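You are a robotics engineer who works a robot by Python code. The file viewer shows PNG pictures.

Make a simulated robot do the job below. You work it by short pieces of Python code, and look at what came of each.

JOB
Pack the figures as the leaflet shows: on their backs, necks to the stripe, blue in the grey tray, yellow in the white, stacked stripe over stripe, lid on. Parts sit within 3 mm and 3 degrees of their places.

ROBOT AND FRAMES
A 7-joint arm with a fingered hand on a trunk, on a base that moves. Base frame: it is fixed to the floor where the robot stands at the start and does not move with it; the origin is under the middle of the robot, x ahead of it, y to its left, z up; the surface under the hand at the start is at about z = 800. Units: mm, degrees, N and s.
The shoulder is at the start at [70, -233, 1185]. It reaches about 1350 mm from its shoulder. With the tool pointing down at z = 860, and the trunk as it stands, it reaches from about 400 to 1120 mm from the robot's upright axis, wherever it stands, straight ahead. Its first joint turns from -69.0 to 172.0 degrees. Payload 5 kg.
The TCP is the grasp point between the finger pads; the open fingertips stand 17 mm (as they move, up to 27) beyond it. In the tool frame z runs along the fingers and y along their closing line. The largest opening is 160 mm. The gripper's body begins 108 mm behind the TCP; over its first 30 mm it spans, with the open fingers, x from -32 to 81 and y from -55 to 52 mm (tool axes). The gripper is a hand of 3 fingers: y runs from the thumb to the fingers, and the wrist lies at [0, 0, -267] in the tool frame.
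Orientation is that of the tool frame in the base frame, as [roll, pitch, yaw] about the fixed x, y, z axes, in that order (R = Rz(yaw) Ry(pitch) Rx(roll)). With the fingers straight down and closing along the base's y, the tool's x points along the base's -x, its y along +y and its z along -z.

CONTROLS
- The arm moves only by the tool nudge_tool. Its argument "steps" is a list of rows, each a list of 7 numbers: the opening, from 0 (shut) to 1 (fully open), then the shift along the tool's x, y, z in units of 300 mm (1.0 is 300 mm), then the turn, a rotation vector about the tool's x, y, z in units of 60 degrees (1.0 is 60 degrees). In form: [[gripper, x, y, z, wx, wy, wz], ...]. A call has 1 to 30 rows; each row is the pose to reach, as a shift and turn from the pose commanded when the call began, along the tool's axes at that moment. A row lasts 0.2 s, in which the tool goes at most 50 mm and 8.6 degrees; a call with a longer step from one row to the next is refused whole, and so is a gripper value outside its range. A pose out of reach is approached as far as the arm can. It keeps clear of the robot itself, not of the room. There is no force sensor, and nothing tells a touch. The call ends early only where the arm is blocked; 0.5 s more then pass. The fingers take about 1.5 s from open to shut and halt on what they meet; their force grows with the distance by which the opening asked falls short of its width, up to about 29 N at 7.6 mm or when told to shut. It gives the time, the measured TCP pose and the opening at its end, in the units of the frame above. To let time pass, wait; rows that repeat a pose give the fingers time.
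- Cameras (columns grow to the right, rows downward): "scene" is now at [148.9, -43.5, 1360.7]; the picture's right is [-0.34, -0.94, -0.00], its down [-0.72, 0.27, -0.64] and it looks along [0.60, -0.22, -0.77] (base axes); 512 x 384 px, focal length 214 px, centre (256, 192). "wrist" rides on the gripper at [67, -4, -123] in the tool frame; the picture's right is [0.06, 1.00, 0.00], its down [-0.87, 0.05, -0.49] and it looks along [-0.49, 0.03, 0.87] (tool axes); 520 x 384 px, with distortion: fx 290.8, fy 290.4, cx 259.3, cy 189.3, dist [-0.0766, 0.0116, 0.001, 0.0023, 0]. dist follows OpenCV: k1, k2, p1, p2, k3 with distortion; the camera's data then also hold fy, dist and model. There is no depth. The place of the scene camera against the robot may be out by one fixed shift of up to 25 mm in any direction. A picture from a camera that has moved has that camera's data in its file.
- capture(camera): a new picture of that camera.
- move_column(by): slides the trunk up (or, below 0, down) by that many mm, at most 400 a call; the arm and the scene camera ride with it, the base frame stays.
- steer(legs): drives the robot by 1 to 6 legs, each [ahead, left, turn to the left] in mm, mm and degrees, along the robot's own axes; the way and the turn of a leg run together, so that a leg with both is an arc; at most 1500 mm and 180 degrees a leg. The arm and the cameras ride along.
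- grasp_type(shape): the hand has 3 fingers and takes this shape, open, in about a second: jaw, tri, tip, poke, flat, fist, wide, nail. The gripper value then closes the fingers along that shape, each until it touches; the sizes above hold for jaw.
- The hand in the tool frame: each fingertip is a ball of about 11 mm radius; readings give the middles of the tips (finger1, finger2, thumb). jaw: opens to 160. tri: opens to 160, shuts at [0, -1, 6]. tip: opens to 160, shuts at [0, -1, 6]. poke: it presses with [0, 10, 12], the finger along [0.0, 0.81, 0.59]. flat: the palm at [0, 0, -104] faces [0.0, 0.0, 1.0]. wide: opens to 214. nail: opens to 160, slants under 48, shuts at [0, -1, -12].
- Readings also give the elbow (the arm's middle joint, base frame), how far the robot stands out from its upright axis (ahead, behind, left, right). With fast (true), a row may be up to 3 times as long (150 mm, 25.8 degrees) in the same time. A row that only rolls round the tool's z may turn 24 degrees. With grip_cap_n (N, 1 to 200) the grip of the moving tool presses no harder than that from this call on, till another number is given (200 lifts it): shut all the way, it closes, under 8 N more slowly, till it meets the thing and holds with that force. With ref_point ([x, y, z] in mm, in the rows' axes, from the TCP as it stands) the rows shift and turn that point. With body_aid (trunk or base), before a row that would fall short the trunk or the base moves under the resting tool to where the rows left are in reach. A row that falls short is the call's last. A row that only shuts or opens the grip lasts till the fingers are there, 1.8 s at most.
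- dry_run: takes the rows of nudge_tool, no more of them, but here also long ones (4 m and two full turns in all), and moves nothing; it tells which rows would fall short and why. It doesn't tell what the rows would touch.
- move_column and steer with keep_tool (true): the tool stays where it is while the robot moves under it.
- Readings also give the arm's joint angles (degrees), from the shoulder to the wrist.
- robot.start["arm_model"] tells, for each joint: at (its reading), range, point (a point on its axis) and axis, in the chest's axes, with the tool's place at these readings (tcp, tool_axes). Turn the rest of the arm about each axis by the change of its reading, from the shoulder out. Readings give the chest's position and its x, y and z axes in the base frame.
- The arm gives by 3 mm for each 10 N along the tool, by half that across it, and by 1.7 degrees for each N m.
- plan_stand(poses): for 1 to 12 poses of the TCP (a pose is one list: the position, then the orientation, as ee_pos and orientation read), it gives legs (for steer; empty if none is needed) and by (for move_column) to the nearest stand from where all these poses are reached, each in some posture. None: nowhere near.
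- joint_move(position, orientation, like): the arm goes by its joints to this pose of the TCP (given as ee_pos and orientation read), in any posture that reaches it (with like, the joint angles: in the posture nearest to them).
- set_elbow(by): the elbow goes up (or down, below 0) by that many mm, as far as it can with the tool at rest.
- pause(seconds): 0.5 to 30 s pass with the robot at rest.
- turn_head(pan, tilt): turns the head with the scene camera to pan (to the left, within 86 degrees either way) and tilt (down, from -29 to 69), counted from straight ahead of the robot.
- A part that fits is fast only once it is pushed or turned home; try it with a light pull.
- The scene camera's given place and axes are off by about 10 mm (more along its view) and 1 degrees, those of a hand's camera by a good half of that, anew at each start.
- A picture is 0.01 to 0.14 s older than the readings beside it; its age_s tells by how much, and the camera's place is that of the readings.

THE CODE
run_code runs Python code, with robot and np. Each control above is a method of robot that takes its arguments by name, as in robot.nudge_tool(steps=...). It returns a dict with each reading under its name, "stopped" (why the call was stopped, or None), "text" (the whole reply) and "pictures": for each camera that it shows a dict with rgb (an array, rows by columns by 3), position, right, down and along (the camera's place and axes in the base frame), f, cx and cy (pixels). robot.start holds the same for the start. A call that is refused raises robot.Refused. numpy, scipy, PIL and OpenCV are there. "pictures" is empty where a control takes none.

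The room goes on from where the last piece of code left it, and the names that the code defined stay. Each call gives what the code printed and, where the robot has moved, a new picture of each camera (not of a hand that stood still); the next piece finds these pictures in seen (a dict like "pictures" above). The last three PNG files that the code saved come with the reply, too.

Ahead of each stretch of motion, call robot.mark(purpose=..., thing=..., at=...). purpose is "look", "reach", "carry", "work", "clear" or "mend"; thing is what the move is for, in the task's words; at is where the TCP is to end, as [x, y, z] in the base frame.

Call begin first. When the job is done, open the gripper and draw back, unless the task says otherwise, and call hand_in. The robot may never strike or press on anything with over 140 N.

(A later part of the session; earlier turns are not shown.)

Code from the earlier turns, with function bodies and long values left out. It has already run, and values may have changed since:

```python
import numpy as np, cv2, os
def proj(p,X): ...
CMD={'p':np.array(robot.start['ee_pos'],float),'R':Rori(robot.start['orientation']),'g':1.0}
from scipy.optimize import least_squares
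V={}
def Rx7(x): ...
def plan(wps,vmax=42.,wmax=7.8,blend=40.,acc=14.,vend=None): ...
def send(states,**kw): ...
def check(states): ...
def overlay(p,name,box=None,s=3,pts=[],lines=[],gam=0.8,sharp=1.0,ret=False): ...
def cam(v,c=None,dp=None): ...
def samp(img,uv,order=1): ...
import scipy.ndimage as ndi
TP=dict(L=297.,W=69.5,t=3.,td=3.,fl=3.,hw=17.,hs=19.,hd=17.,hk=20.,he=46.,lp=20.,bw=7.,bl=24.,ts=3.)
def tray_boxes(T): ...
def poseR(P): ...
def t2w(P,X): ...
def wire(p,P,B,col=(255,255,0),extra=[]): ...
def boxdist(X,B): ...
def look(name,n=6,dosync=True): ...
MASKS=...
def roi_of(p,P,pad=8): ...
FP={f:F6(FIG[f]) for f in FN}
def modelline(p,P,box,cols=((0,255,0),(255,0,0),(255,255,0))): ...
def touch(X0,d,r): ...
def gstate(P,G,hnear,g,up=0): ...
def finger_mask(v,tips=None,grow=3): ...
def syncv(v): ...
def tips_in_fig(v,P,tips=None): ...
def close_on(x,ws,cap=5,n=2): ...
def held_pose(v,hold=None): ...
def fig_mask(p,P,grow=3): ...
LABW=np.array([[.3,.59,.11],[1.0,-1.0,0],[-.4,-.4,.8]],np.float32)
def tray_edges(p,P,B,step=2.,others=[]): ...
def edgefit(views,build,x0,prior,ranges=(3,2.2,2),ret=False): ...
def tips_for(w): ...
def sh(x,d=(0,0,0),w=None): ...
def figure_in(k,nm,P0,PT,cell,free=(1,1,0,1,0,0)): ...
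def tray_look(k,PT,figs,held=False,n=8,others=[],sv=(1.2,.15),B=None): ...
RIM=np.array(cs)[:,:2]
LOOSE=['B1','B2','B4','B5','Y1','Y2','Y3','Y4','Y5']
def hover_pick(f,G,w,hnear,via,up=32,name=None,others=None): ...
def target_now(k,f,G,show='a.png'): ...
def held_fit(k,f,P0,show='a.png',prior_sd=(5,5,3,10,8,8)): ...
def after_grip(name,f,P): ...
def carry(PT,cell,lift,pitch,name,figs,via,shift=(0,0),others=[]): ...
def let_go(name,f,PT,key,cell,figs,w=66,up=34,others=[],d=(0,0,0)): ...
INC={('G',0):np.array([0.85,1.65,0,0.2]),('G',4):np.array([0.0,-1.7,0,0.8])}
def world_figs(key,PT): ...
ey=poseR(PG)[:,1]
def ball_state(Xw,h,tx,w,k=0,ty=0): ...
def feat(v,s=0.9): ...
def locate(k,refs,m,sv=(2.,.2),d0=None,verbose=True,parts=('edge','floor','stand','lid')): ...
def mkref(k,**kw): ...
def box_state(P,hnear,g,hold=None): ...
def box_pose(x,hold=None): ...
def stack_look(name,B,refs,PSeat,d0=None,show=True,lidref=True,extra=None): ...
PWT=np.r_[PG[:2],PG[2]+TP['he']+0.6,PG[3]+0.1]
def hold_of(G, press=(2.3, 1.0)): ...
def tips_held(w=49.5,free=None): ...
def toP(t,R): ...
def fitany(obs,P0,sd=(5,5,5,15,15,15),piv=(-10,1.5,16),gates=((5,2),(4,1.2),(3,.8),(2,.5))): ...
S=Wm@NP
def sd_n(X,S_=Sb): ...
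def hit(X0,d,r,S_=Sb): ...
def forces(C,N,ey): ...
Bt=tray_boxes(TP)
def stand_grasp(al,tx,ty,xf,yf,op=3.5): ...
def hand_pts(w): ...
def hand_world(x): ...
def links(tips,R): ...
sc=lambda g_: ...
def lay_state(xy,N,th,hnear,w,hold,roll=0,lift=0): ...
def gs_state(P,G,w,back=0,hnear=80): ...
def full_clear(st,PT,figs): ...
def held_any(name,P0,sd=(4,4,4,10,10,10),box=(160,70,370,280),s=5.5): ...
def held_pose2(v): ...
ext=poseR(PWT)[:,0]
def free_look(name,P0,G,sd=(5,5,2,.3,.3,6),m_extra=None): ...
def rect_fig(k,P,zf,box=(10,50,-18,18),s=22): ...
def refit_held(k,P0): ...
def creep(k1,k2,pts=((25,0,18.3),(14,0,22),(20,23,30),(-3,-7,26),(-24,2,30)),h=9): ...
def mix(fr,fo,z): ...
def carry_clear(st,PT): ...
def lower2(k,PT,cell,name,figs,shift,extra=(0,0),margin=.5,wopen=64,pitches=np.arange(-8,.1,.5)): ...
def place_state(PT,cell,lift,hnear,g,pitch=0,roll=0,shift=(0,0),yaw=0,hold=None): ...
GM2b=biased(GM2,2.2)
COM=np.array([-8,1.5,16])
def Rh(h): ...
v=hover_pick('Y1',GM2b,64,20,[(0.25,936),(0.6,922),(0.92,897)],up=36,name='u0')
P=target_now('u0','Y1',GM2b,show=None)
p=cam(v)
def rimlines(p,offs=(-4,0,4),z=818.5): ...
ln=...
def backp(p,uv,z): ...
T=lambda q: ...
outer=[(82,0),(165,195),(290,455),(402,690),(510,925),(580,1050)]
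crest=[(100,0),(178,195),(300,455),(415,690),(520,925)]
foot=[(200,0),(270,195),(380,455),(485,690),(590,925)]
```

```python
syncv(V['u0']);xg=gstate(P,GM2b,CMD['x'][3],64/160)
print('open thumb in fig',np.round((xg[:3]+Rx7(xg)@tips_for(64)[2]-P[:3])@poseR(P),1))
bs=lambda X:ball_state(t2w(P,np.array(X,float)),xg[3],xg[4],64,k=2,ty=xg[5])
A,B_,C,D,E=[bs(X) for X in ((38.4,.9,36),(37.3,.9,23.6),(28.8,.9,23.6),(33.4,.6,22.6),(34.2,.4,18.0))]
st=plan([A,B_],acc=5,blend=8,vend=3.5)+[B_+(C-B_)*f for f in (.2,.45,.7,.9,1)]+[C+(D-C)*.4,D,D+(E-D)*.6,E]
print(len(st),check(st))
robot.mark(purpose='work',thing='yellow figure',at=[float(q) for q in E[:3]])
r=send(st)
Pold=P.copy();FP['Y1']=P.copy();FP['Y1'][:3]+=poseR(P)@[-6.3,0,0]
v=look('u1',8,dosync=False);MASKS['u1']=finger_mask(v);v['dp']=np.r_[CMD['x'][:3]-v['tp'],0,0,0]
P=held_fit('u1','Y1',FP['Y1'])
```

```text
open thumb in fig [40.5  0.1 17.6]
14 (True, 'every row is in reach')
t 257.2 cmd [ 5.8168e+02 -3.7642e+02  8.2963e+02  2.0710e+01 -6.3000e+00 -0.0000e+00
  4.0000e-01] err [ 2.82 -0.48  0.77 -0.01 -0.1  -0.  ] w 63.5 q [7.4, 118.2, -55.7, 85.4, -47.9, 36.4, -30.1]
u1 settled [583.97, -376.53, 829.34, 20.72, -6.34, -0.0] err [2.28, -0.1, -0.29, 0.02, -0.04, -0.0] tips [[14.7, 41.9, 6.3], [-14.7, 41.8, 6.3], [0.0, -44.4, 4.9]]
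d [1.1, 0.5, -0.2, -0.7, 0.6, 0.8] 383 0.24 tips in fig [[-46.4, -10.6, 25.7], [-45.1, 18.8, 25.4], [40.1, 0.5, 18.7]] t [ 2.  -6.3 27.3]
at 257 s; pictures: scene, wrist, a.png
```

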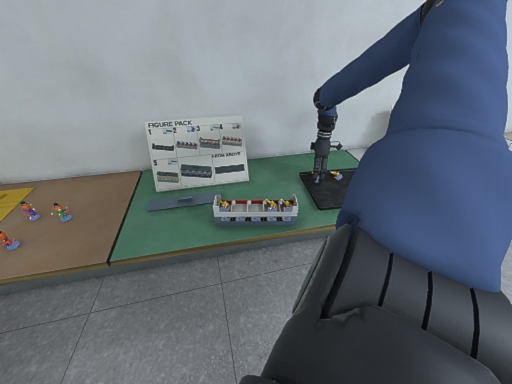

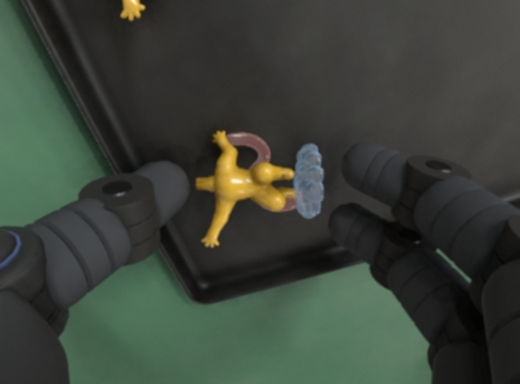

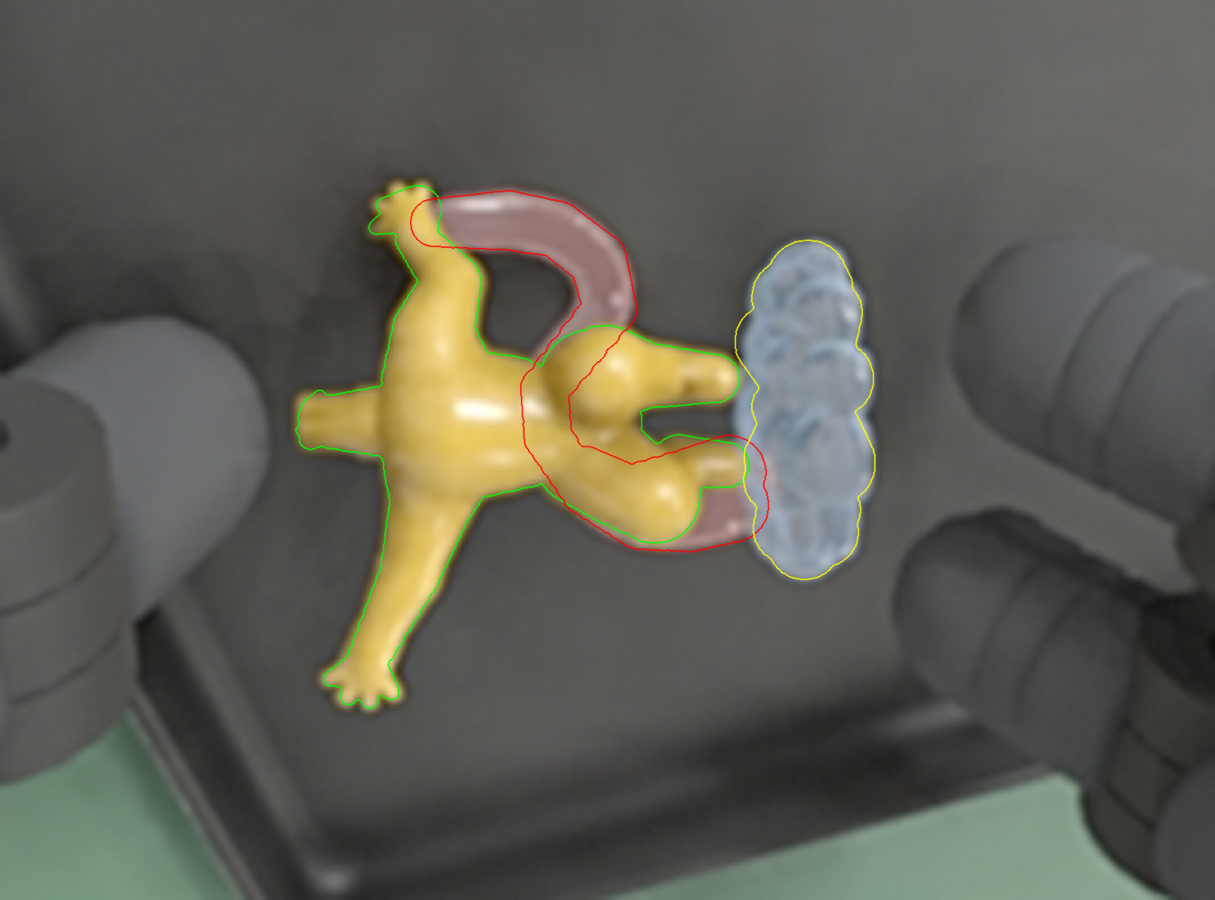

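```python
Pp=P.copy();Pp[4:]=0;Pp[2]=802-0.2;FP['Y1']=Pp.copy();FP['Y1'][2]=802
x=gstate(Pp,GM2b,CMD['x'][3],64/160);x[2]-=.1;print(np.round(x-CMD['x'],2))
robot.mark(purpose='reach',thing='yellow figure',at=[float(q) for q in x[:3]])
close_on(x,[60.7,57.5,54.3,51.1,47.9,44.7,41.5,41.5],cap=4)
Pg=after_grip('u2','Y1',Pp)
```

```text
[ 0.66 -0.9  -0.68 -0.66 -0.   -0.    0.  ]
t 259.3 cmd [ 5.8234e+02 -3.7733e+02  8.2895e+02  2.0050e+01 -6.3000e+00 -0.0000e+00
  2.6000e-01] err [ 2.16  0.33  2.05 -0.56 -0.1   0.1 ] w 48.6 q [7.4, 118.0, -55.6, 85.1, -48.2, 36.5, -29.4]
[[15.3, 35.8, 6.3], [-15.0, 35.4, 6.8], [0.5, -36.2, 5.7]]
u2 settled [585.4, -377.03, 829.88, 19.67, -6.4, -0.02] err [3.05, 0.3, 0.93, -0.38, -0.1, -0.02] tips [[15.3, 35.8, 6.3], [-15.0, 35.4, 6.8], [0.5, -36.2, 5.7]]
d [-1.7, 0.2, -0.3, -1.4, -0.3, 0.6] 319 0.22 tips in fig [[-37.5, -12.0, 24.8], [-36.0, 18.2, 24.4], [34.7, 0.3, 18.1]] t [ 2.1 -3.5 27.3]
at 259 s; pictures: scene, wrist, a.png
```

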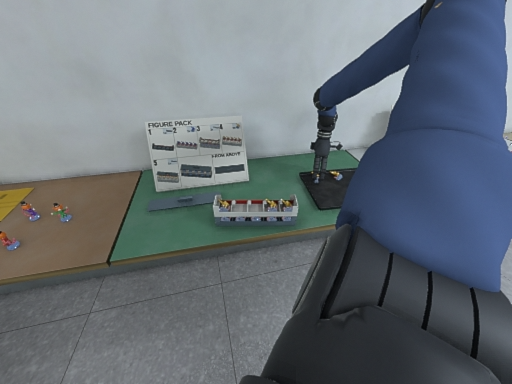

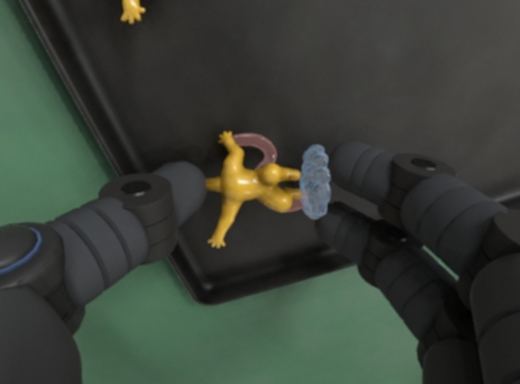

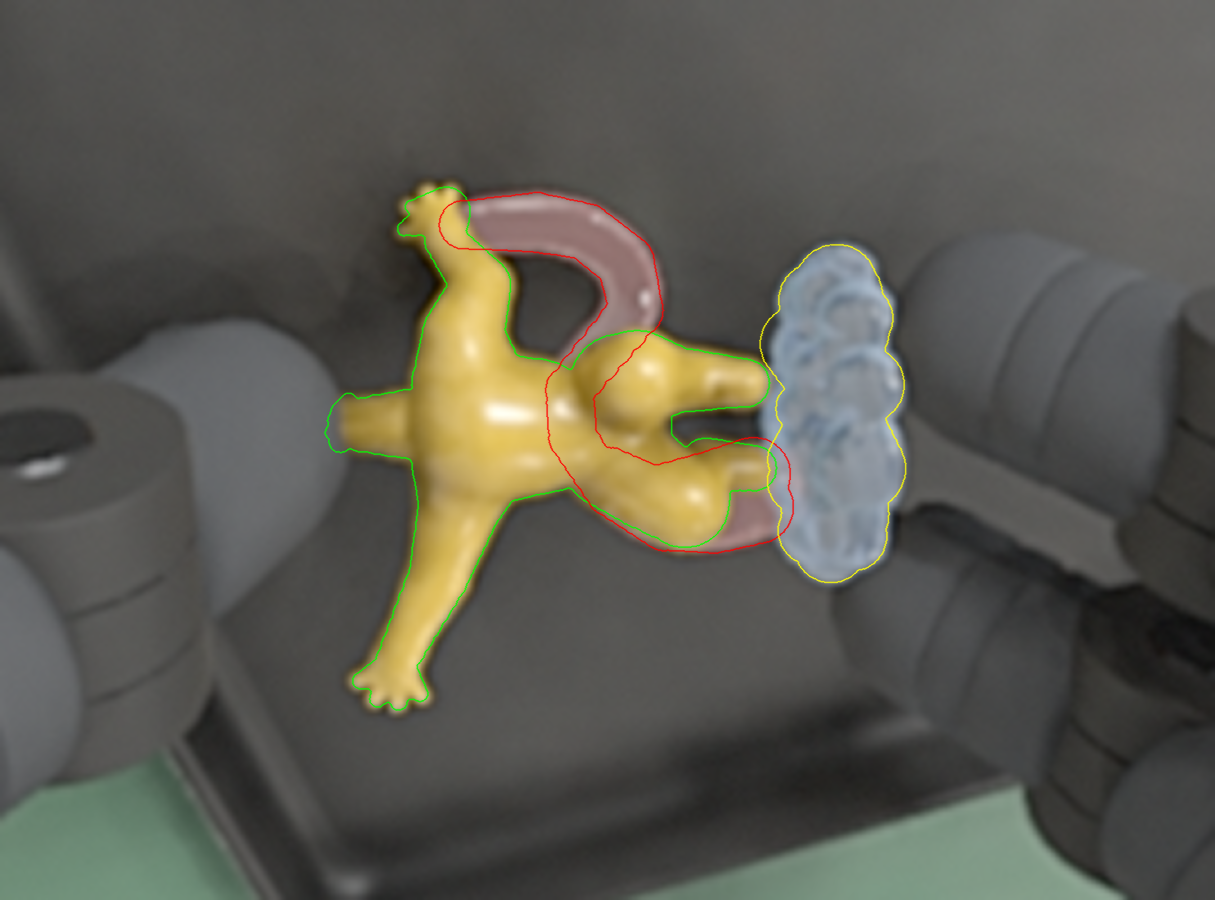

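```python
LOOSE.remove('Y1');figs=world_figs('W',PWT)
x=place_state(PWT,3,48,30,CMD['x'][6],pitch=-4,shift=(0,0.8));x0=CMD['x'].copy();wps=[]
via=[(0.02,895),(0.5,945),(0.95,948)]
for fr,z in via:
    a=x0+(x-x0)*fr;a[2]=z;wps.append(a)
st=plan(wps+[x],blend=60,acc=10);cc=carry_clear(st,PWT);print(len(st),cc)
if min(min(c) for c in cc[:-2])>18:
    robot.mark(purpose='carry',thing='yellow figure',at=[float(q) for q in place_state(PWT,3,6,30,.25)[:3]])
    v=carry(PWT,3,48,-4,'u3',figs,via,shift=(0,0.8))
```

```text
16 [(247, 203), (244, 201), (237, 197), (211, 176), (176, 147), (143, 120), (114, 98), (88, 78), (68, 61), (61, 59), (50, 60), (47, 60), (46, 60), (43, 54), (35, 44), (30, 40)]
t 262.8 cmd [ 7.4568e+02  3.3220e+01  9.2871e+02  2.9670e+01 -1.8400e+00 -4.4000e-01
  2.6000e-01] err [ 3.62 -1.22  0.59 -0.56 -0.06 -0.17] w 48.1 q [-0.3, 125.2, -15.3, 127.3, -55.5, 20.4, 9.5]
u3 settled [750.57, 32.73, 928.33, 29.15, -1.92, -0.59] err [4.89, -0.49, -0.38, -0.52, -0.08, -0.16] tips [[15.3, 35.8, 6.3], [-15.0, 35.4, 6.8], [0.5, -36.2, 5.7]]
dp [-0.83, -0.05, -0.26, -0.07, 0.11, -0.24] 459 0.23
d [-0.1, -0.4, -0.5, -0.5, -0.9, -0.1] 306 0.26 tips in fig [[-37.3, -12.4, 25.1], [-36.1, 17.9, 25.2], [34.8, 0.6, 18.6]] t [ 2.5 -3.6 27.8]
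in cell [2.5, 3.4, 46.8, -0.3, -0.8, -4.0] tips clear [40.5 40.2 37.9]
at 263 s; pictures: scene, wrist, a.png
```

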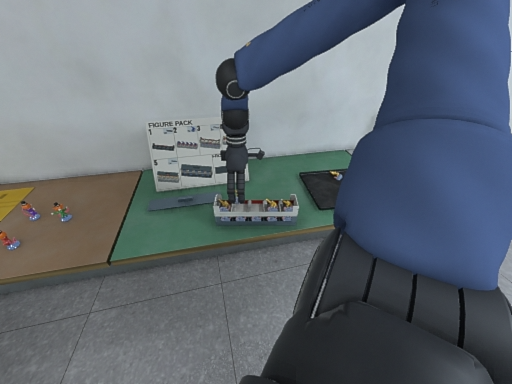

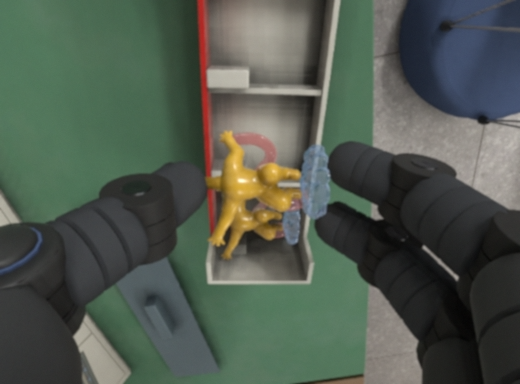

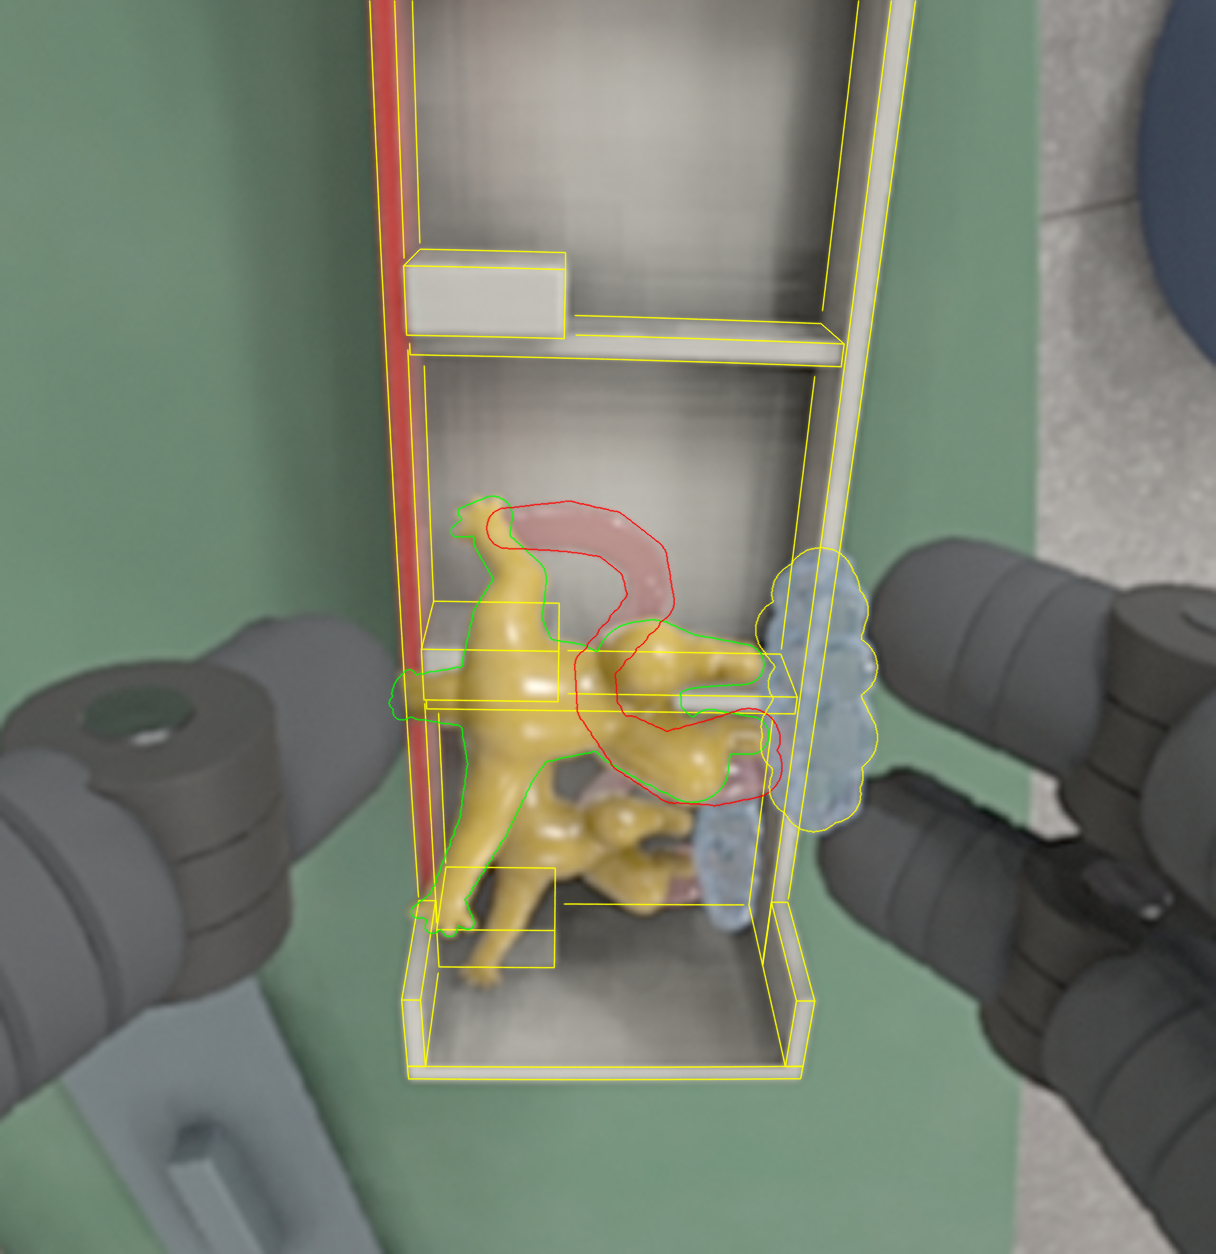

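```python
v=lower2('u3',PWT,3,'u4',figs,shift=(0.0,0.9),extra=(0.8,-0.8),margin=.6,wopen=64,pitches=np.arange(-7,.1,.5))
```

```text
release lift 8.2 pitch -6.5 drops [5.6 8.3]
(array([0.7, 0.7, 0.7]), [[-38.0, 42.3, 30.5], [-37.4, 72.6, 30.7], [34.1, 56.6, 32.1]])
t 264.4 cmd [ 7.4508e+02  3.4230e+01  8.8939e+02  3.0270e+01  5.5000e-01 -1.3500e+00
  2.6000e-01] err [ 0.52 -1.13  2.91  0.22  0.35 -0.25] w 48.2 q [-1.3, 122.7, -16.9, 129.4, -54.1, 13.0, 9.0]
u4 settled [747.18, 33.16, 890.23, 30.59, 0.89, -1.55] err [2.1, -1.07, 0.85, 0.33, 0.35, -0.2] tips [[15.3, 35.8, 6.3], [-15.0, 35.4, 6.8], [0.5, -36.2, 5.7]]
dp [-1.1, 0.28, 0.45, -0.03, 0.02, -0.21] 438 0.32
d [-0.3, -0.0, 0.0, 0.5, 0.0, 1.1] 318 0.25 tips in fig [[-37.5, -12.0, 24.4], [-36.1, 18.3, 24.5], [34.8, 0.4, 19.2]] t [ 2.5 -3.2 27.7]
in cell [1.0, 1.1, 9.6, 1.6, 0.2, -5.7] tips clear [1.4 1.6 2.3]
at 264 s; pictures: scene, wrist, a.png
```

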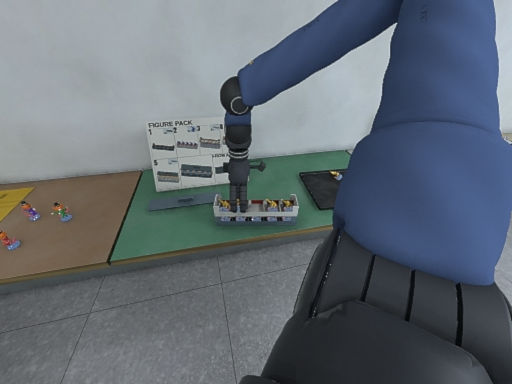

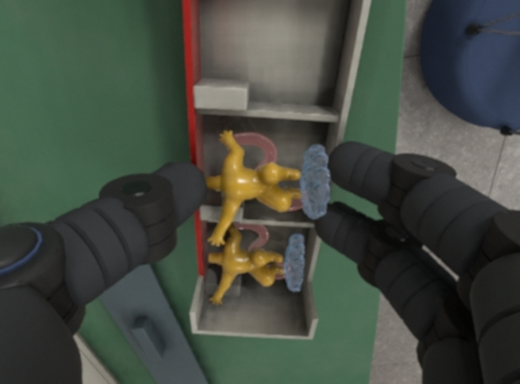

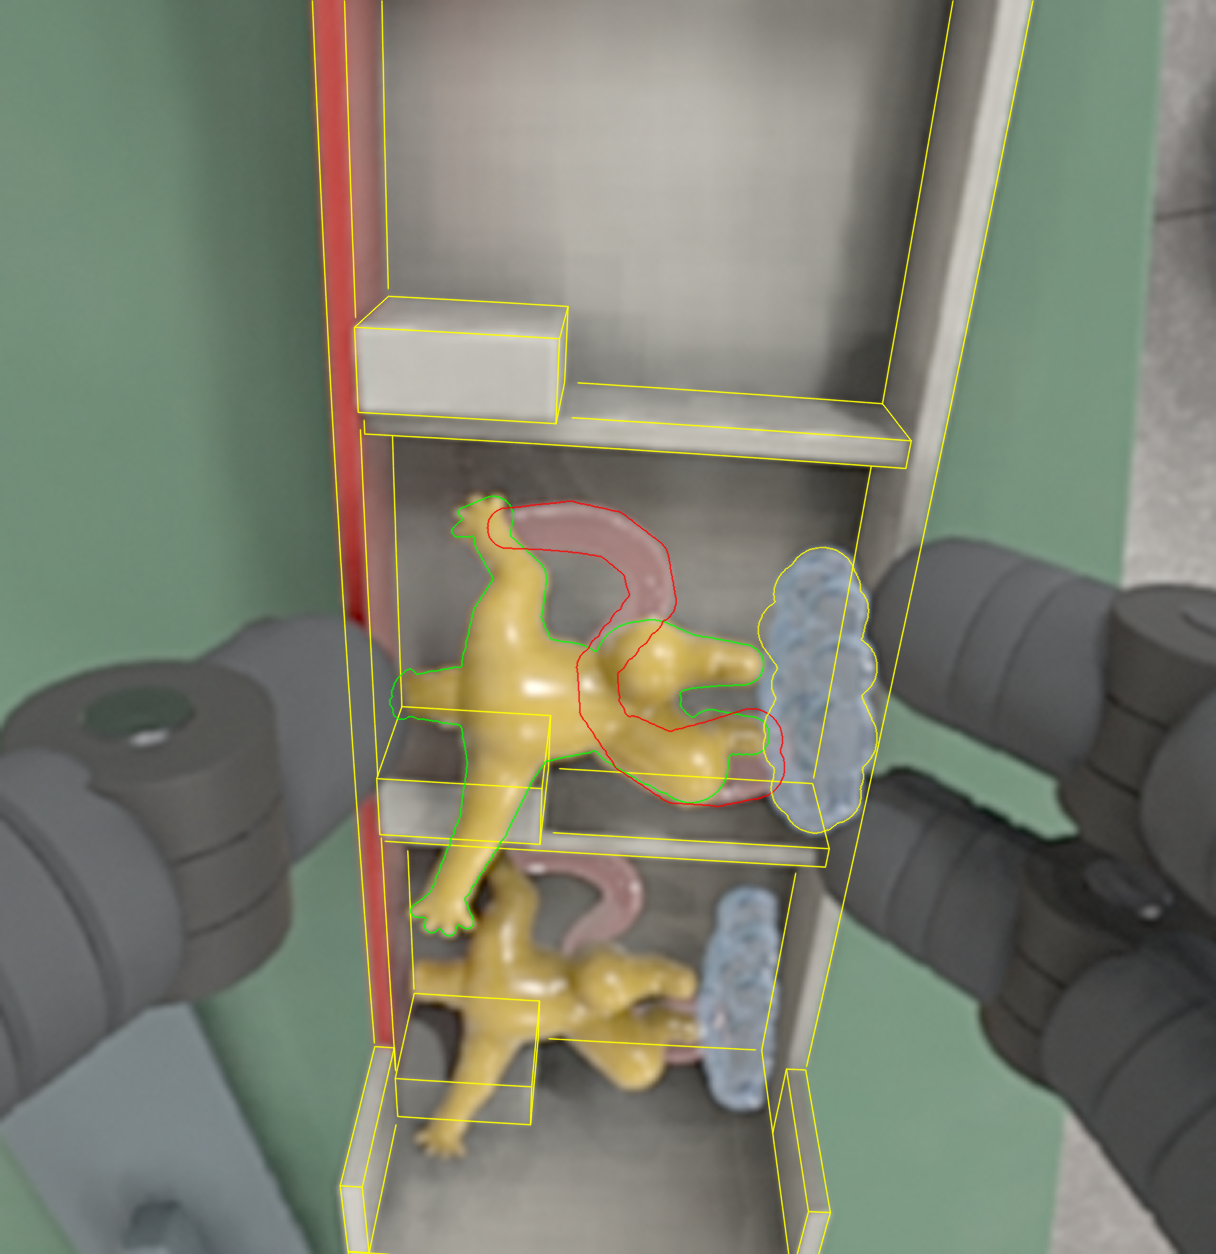

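```python
syncv(V['u4']);x0=CMD['x'].copy();d=-ext*1.0-ey*.3+np.array([0,0,-1.2])
r=send([sh(x0,d*.7),sh(x0,d)])
P=let_go('u5','Y1',PWT,'W',3,figs,w=64,up=34)
```

```text
t 265.3 cmd [ 7.4531e+02  3.4150e+01  8.8948e+02  3.0390e+01  9.1000e-01 -1.5200e+00
  2.6000e-01] err [-0.51  0.65  0.72  0.1  -0.01 -0.08] w 48.2 q [-1.3, 122.6, -17.1, 129.6, -54.1, 12.7, 9.1]
t 267.6 cmd [ 7.4531e+02  3.4150e+01  9.2348e+02  3.0390e+01  9.1000e-01 -1.5200e+00
  4.0000e-01] err [-0.51 -0.75  2.42  0.1  -0.01 -0.08] w 62.9 q [1.3, 125.2, -17.0, 129.7, -54.5, 16.4, 9.2]
u5 settled [746.19, 34.74, 924.74, 30.62, 0.86, -1.64] err [0.88, 0.59, 1.26, 0.24, -0.05, -0.12] tips [[15.5, 41.7, 6.5], [-16.2, 41.4, 7.0], [0.3, -43.7, 4.7]]
dp [-1.05, -0.26, -1.41, -0.02, 0.02, -0.21] 531 0.14
Y1 cell 3 [2.7, 4.0, 0.0, -1.4, 0.0, 0.0] 290 0.19 free [2.6, 4.1, -0.1, -1.3, -0.0, 0.2] 0.2
at 268 s; pictures: scene, wrist, a.png
```

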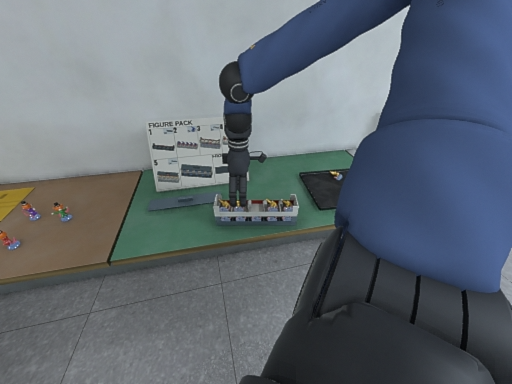

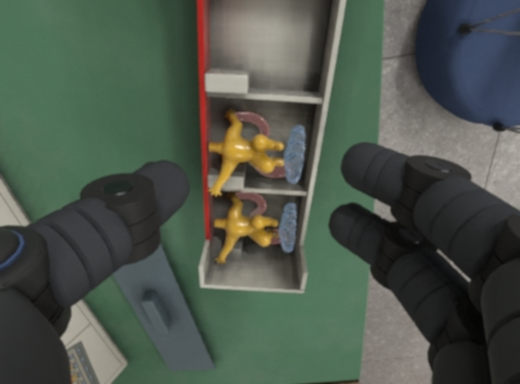

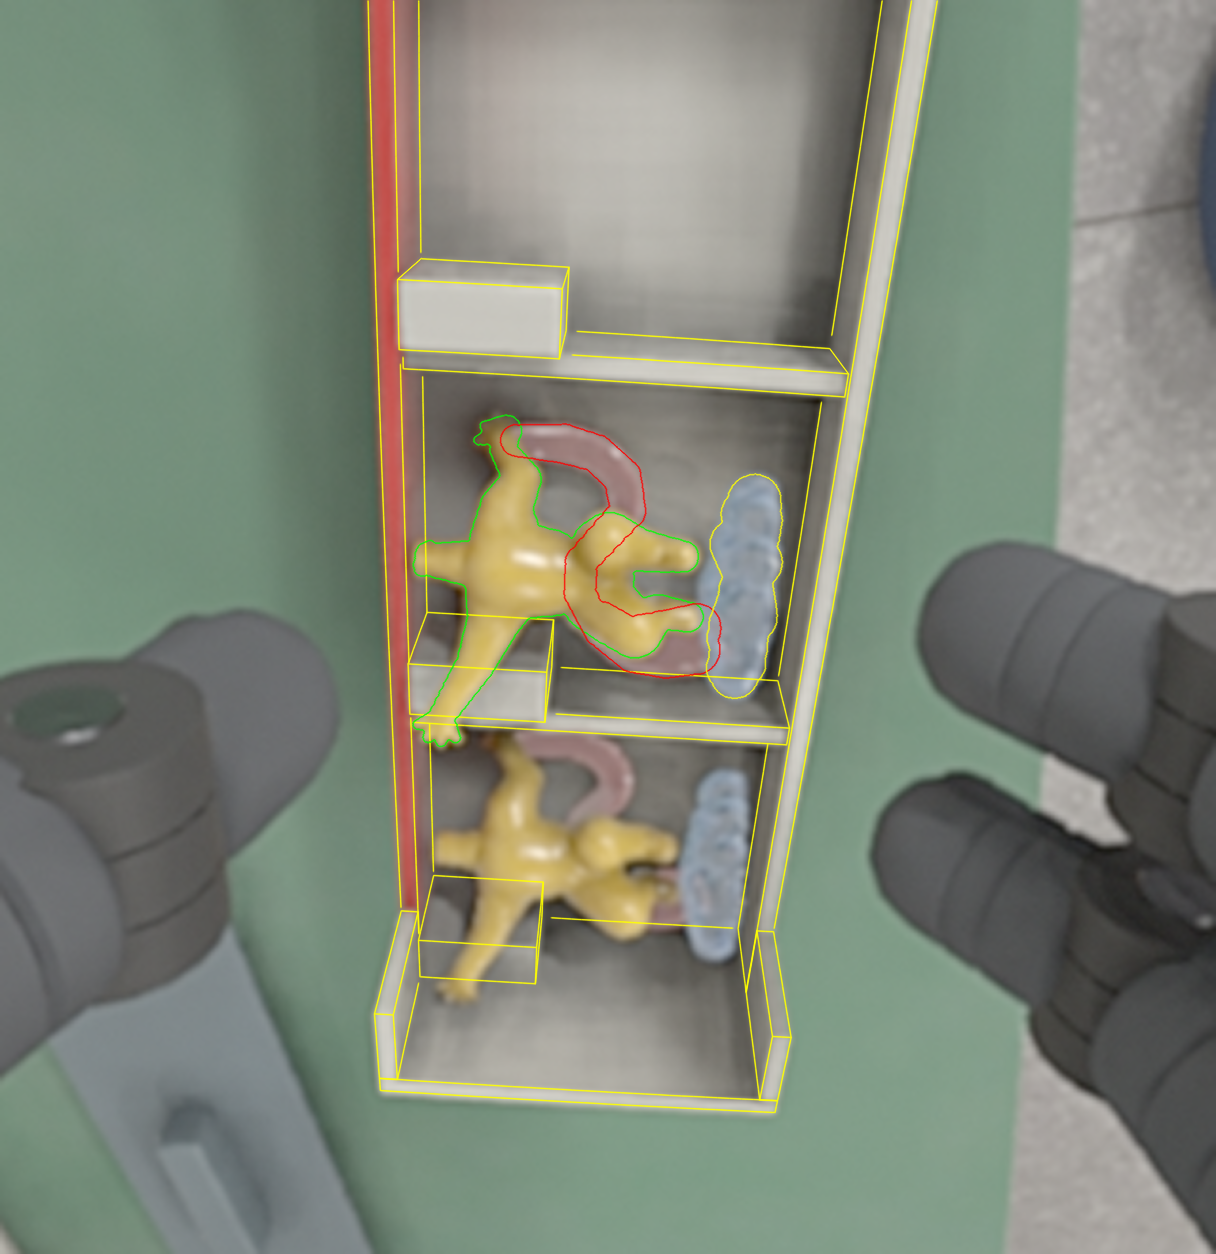

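```python
INC[('W',3)]=np.array([2.7,4.0,0,-1.4]);figs=world_figs('W',PWT);P=figs[-1]
for z in (29.5,30.5,31.5,33):
  for ang in (232,240):
    u=np.array([np.cos(np.radians(ang)),np.sin(np.radians(ang)),0]);nrm=np.array([-u[1],u[0],0])
    for off in (-4,-2,0,2):
        X0=np.array([-8.1,4.7,z])-u*19+nrm*off
        Xc,n=touch(X0,u,11.3)
        c=Xc-n*11.3
        Xt=(t2w(P,np.array([Xc-u*1.2,Xc+u*7]))-PWT[:3])@poseR(PWT);ct=boxdist(Xt,Bt)-11.3
        r=c-COM;lever=r[0]*u[1]-r[1]*u[0]
        dd=np.linalg.norm(S[:,:3]-Xc,axis=1)-S[:,3]-11.3;oth=dd[S[:,0]>1].min()
        print(z,ang,off,'ball',np.round(Xc,1),'c',np.round(c,1),'n',np.round(n,2),'fric ang %.0f'%np.degrees(np.arccos(-n@u)),'lever %.1f'%lever,'tray',np.round(ct,1),'body %.1f'%oth)
```

```text
29.5 232 -4 ball [-2.1 18.9 29.5] c [-5.4  8.5 26.4] n [0.29 0.92 0.28] fric ang 26 lever 2.3 tray [0.4 4.1] body 4.4
29.5 232 -2 ball [-0.1 18.1 29.5] c [-3.7  8.3 25.2] n [0.32 0.87 0.38] fric ang 28 lever 0.8 tray [-0.4  3. ] body 2.4
29.5 232 0 ball [ 3.6 19.7 29.5] c [13.  15.1 25.2] n [-0.83  0.41  0.38] fric ang 101 lever -8.2 tray [-1.   0.6] body -0.3
29.5 232 2 ball [ 5.2 18.4 29.5] c [14.5 14.3 24.6] n [-0.82  0.37  0.44] fric ang 103 lever -9.8 tray [-1.   0.4] body -2.1
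29.5 240 -4 ball [-4.2 19.5 29.5] c [-7.   8.7 27.6] n [0.25 0.95 0.17] fric ang 18 lever 2.8 tray [1.7 5. ] body 5.5
29.5 240 -2 ball [-2.2 19.  29.5] c [-5.4  8.6 26.4] n [0.28 0.92 0.28] fric ang 20 lever 1.3 tray [0.5 3.7] body 4.5
29.5 240 0 ball [-0.3 18.2 29.5] c [-3.7  8.3 25.2] n [0.31 0.87 0.38] fric ang 25 lever -0.3 tray [-0.3  2.8] body 2.6
29.5 240 2 ball [ 1.6 17.4 29.5] c [-3.2  8.1 25.2] n [0.42 0.83 0.38] fric ang 22 lever -0.9 tray [-0.8  2.1] body 0.7
30.5 232 -4 ball [-2.3 18.6 30.5] c [-5.4  8.5 26.7] n [0.28 0.9  0.34] fric ang 29 lever 2.3 tray [1.4 5. ] body 4.7
30.5 232 -2 ball [-0.3 17.9 30.5] c [-4.9  8.2 26.7] n [0.4  0.85 0.34] fric ang 24 lever 1.7 tray [0.6 3.9] body 2.9
30.5 232 0 ball [ 1.5 17.  30.5] c [-3.2  8.  25.5] n [0.42 0.8  0.44] fric ang 28 lever 0.2 tray [0.2 3.3] body 1.1
30.5 232 2 ball [ 5.2 18.4 30.5] c [14.1 14.5 24.9] n [-0.79  0.35  0.5 ] fric ang 102 lever -9.5 tray [-0.   1.3] body -1.6
30.5 240 -4 ball [-4.3 19.3 30.5] c [-7.1  8.6 27.8] n [0.24 0.94 0.24] fric ang 21 lever 2.8 tray [2.5 5.8] body 5.8
30.5 240 -2 ball [-2.4 18.6 30.5] c [-5.4  8.5 26.7] n [0.27 0.9  0.34] fric ang 24 lever 1.3 tray [1.5 4.6] body 4.8
30.5 240 0 ball [-0.5 17.9 30.5] c [-4.9  8.2 26.7] n [0.39 0.85 0.34] fric ang 21 lever 0.7 tray [0.7 3.7] body 3.0
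30.5 240 2 ball [ 1.3 17.  30.5] c [-3.3  8.  25.5] n [0.41 0.8  0.44] fric ang 26 lever -0.9 tray [0.2 3.1] body 1.2
31.5 232 -4 ball [-2.5 18.4 31.5] c [-6.6  8.4 28.1] n [0.36 0.88 0.3 ] fric ang 23 lever 3.1 tray [2.4 5.9] body 5.1
31.5 232 -2 ball [-0.6 17.6 31.5] c [-4.9  8.2 26.9] n [0.38 0.83 0.4 ] fric ang 27 lever 1.7 tray [1.7 4.9] body 3.5
31.5 232 0 ball [ 1.2 16.6 31.5] c [-4.4  7.9 26.9] n [0.5  0.77 0.4 ] fric ang 24 lever 1.1 tray [1.2 4.3] body 1.7
31.5 232 2 ball [ 5.2 18.4 31.5] c [14.5 15.5 25.8] n [-0.83  0.26  0.5 ] fric ang 108 lever -9.1 tray [1.  2.2] body -1.1
31.5 240 -4 ball [-4.5 19.  31.5] c [-7.1  8.6 28.1] n [0.24 0.92 0.3 ] fric ang 23 lever 2.8 tray [3.4 6.6] body 6.1
31.5 240 -2 ball [-2.5 18.4 31.5] c [-6.6  8.4 28.1] n [0.36 0.88 0.3 ] fric ang 19 lever 2.2 tray [2.5 5.5] body 5.1
31.5 240 0 ball [-0.7 17.6 31.5] c [-5.   8.2 26.9] n [0.38 0.83 0.4 ] fric ang 24 lever 0.7 tray [1.7 4.7] body 3.5
31.5 240 2 ball [ 1.1 16.6 31.5] c [-4.5  7.9 26.9] n [0.49 0.77 0.4 ] fric ang 24 lever 0.1 tray [1.3 4.2] body 1.8
33 232 -4 ball [-2.8 17.9 33. ] c [-6.7  8.3 28.5] n [0.34 0.85 0.4 ] fric ang 28 lever 3.1 tray [3.9 7.3] body 5.6
33 232 -2 ball [-1. 17. 33.] c [-6.2  8.  28.5] n [0.46 0.79 0.4 ] fric ang 25 lever 2.6 tray [3.2 6.5] body 4.4
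33 232 0 ball [ 0.7 16.  33. ] c [-4.6  7.7 27.4] n [0.47 0.73 0.5 ] fric ang 30 lever 1.1 tray [2.8 6. ] body 2.8
33 232 2 ball [ 5.2 18.4 33. ] c [13.9 15.7 26.4] n [-0.78  0.24  0.58] fric ang 107 lever -8.5 tray [2.5 3.5] body -0.3
33 240 -4 ball [-4.7 18.5 33. ] c [-7.2  8.4 28.5] n [0.22 0.89 0.4 ] fric ang 28 lever 2.8 tray [4.9 8. ] body 6.6
33 240 -2 ball [-2.8 17.9 33. ] c [-6.7  8.3 28.5] n [0.34 0.85 0.4 ] fric ang 25 lever 2.2 tray [4.  6.9] body 5.6
33 240 0 ball [-1. 17. 33.] c [-6.2  8.  28.5] n [0.46 0.79 0.4 ] fric ang 23 lever 1.7 tray [3.3 6.2] body 4.4
33 240 2 ball [ 0.7 16.  33. ] c [-4.6  7.7 27.4] n [0.47 0.73 0.5 ] fric ang 30 lever 0.1 tray [2.8 5.9] body 2.8
at 268 s; pictures: none, as the robot has not moved
```

```python
syncv(V['u5']);h=CMD['x'][3];w=64
u=np.array([np.cos(np.radians(238)),np.sin(np.radians(238)),0])
Xc,n=touch(np.array([-1.6,18.0,31.3])-u*4,u,11.3);print(Xc,n)
pre=ball_state(t2w(P,Xc-u*1.3),h,CMD['x'][4],w,k=2,ty=CMD['x'][5])
a=sh(pre,(0,0,10));b=sh(pre,(0,0,23));b[:2]+=(CMD['x'][:2]-pre[:2])*.25
st=plan([b,a,pre],acc=5,blend=10,vend=3.2)
fc=full_clear(st,PWT,figs);print(fc)
robot.mark(purpose='mend',thing='yellow figure',at=[float(q) for q in pre[:3]])
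r=send(st)
v=tray_look('u6',PWT,figs);P1,P6=figure_in('u6','Y1',P,PWT,3);p=cam(v)
print('tips in fig',np.round(tips_in_fig(v,P1),1).tolist(),'wanted',np.round(Xc-u*1.3,1))
overlay(v,'a.png',(100,0,420,330),3.8,lines=wire(p,PWT,tray_boxes(TP))+modelline(p,P1,roi_of(p,P1)),gam=0.6)
```

```text
[-1.57350404 18.0424024  31.3       ] [0.32199692 0.8624126  0.39059248]
[(34.7, 30.0), (32.5, 25.0), (28.7, 18.3), (22.0, 13.4), (14.4, 8.9), (8.1, 4.1), (3.6, 1.9), (1.8, 1.2)]
t 269.7 cmd [ 7.4385e+02  7.7020e+01  8.8877e+02  3.0410e+01  8.7000e-01 -1.6100e+00
  4.0000e-01] err [-0.35 -0.92  1.43  0.08  0.13  0.01] w 63.7 q [-4.8, 123.1, -11.8, 133.4, -54.0, 11.2, 15.0]
u6 settled [744.14, 76.78, 890.54, 30.59, 1.11, -1.56] err [0.29, -0.24, 1.77, 0.19, 0.24, 0.05] tips [[15.5, 41.7, 6.5], [-16.2, 41.4, 7.0], [0.3, -43.7, 4.7]]
dp [-1.98, -0.42, -0.54, 0.1, 0.04, -0.18] 235 0.3
Y1 cell 3 [2.9, 2.6, 0.0, -1.3, 0.0, 0.0] 351 0.23 free [2.9, 2.7, -0.0, -1.4, 0.2, -0.1] 0.24
tips in fig [[-86.0, 1.7, 29.1], [-86.2, 33.4, 29.5], [-0.9, 18.4, 32.8]] wanted [-0.9 19.1 31.3]
at 270 s; pictures: scene, wrist, a.png
```

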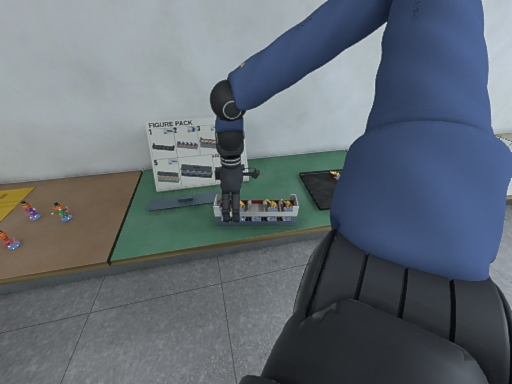

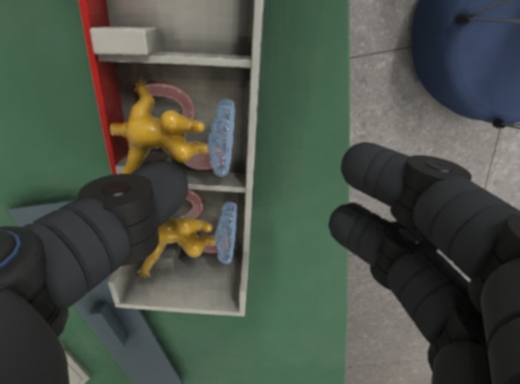

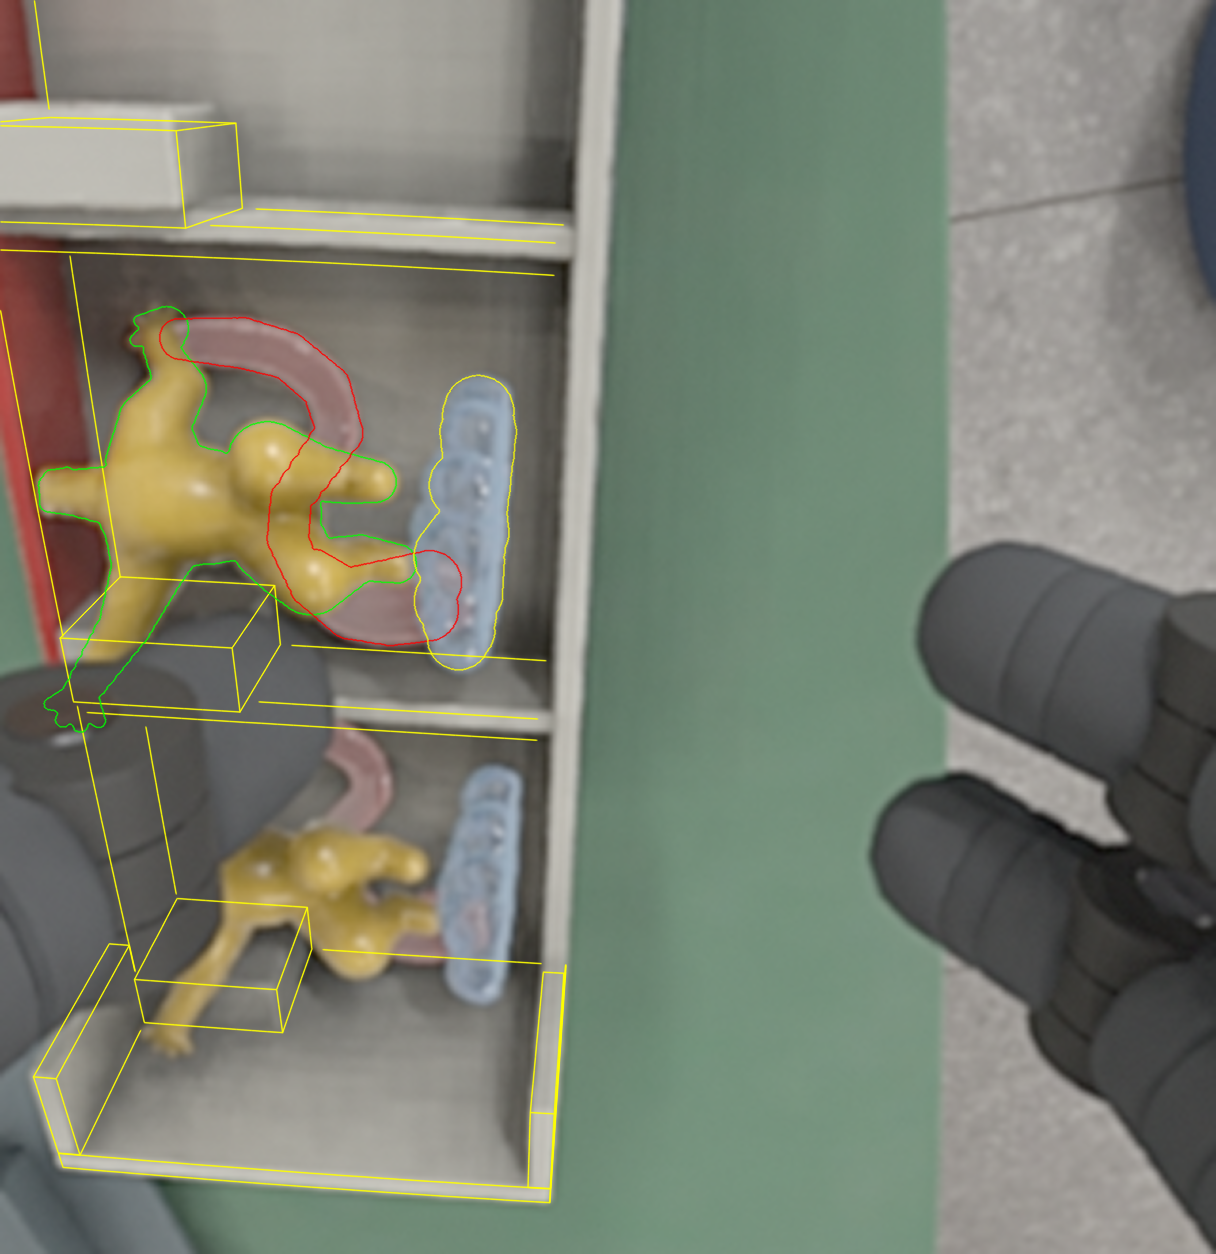

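```python
def tray_refit(k,PT,figs,held=False,others=[],sv=(1.2,.15),B=None):
    v=V[k];v['dp']=np.zeros(6);m=MASKS[k].copy()
    for P in figs: m&=fig_mask(cam(v),P,4)
    if held: m&=fig_mask(cam(v),held_pose(v),3)
    B=B or tray_boxes(TP);bl=lambda x,i:(cam(v,dp=x),PT,B,others);pr=(np.zeros(6),[sv[0]]*3+[sv[1]]*3);R=poseR(PT)
    p=cam(v);X,D,E=tray_edges(p,PT,B,others=others);I=np.asarray(v['rgb'],np.float32)@(LABW*[[1],[.5],[.5]]).T.astype(np.float32)
    I=cv2.GaussianBlur(I,(0,0),.7);gx_,gy_=np.gradient(I,axis=1),np.gradient(I,axis=0);Xw=t2w(PT,X);q=proj(p,Xw);tn=proj(p,t2w(PT,X+D*.5))-q;tn/=np.linalg.norm(tn,axis=1,keepdims=True)+1e-9
    ok=(q[:,0]>8)&(q[:,0]<511)&(q[:,1]>8)&(q[:,1]<375);ok[ok]&=ndi.binary_erosion(m,iterations=4,border_value=1)[np.round(q[ok,1]).astype(int),np.round(q[ok,0]).astype(int)];Xw,tn=Xw[ok],tn[ok]
    gr=np.arange(-5,5.1,.5);Sc=np.zeros((len(gr),len(gr)))
    for i,dx in enumerate(gr):
        for j,dy in enumerate(gr):
            d=R@[dx,dy,0];q=proj(p,Xw-d);g=np.linalg.norm(-tn[:,1:]*samp(gx_,q)+tn[:,:1]*samp(gy_,q),axis=1);Sc[i,j]=np.sqrt(np.minimum(g,12)).mean()
    mx=(ndi.maximum_filter(Sc,3)==Sc);cand=sorted([(Sc[i,j],R@[gr[i],gr[j],0]) for i,j in zip(*np.nonzero(mx))],key=lambda b:-b[0])[:3]
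    cand.append((0,CMD['x'][:3]-v['tp']) if np.linalg.norm(CMD['x'][:3]-v['tp'])<6 else (0,np.zeros(3)))
    res=[]
    for _,d in cand:
        try:
            x,sd,n,e=edgefit([(v,m)],bl,np.r_[d,0,0,0],pr,ranges=(2.5,2.2,2,2));res.append((n/(e+.5),x,n,e))
        except Exception as ex: pass
    _,x,n,e=max(res,key=lambda b:b[0])
    v['dp']=x;print('dp',np.round(x,2).tolist(),n,e,'others',[(r_[2],r_[3]) for r_ in res]);return v
v=tray_refit('u6',PWT,figs);P1,P6=figure_in('u6','Y1',P,PWT,3);p=cam(v)
print('tips in fig',np.round(tips_in_fig(v,P1),1).tolist(),'wanted',np.round(Xc-u*1.3,1))
Pz,_=figure_in('u6','Y3',figs[2],PWT,4)
overlay(v,'a.png',(60,0,380,330),3.8,lines=wire(p,PWT,tray_boxes(TP))+modelline(p,P1,roi_of(p,P1)),gam=0.6)
```

```text
dp [-0.46, 0.12, -1.52, -0.04, 0.11, -0.1] 290 0.26 others [(235, 0.3), (290, 0.26), (220, 0.25), (290, 0.26)]
Y1 cell 3 [3.0, 3.9, 0.0, -1.0, 0.0, 0.0] 348 0.23 free [3.3, 4.3, -0.9, -1.2, 0.1, -0.2] 0.25
tips in fig [[-85.7, 2.4, 28.1], [-85.9, 34.1, 28.4], [-0.6, 18.8, 31.9]] wanted [-0.9 19.1 31.3]
Y3 cell 4 [0.7, -0.2, 0.0, 0.4, 0.0, 0.0] 204 0.2 free [0.9, 0.5, -1.2, 0.2, -0.7, 0.2] 0.16
at 270 s; pictures: a.png
```

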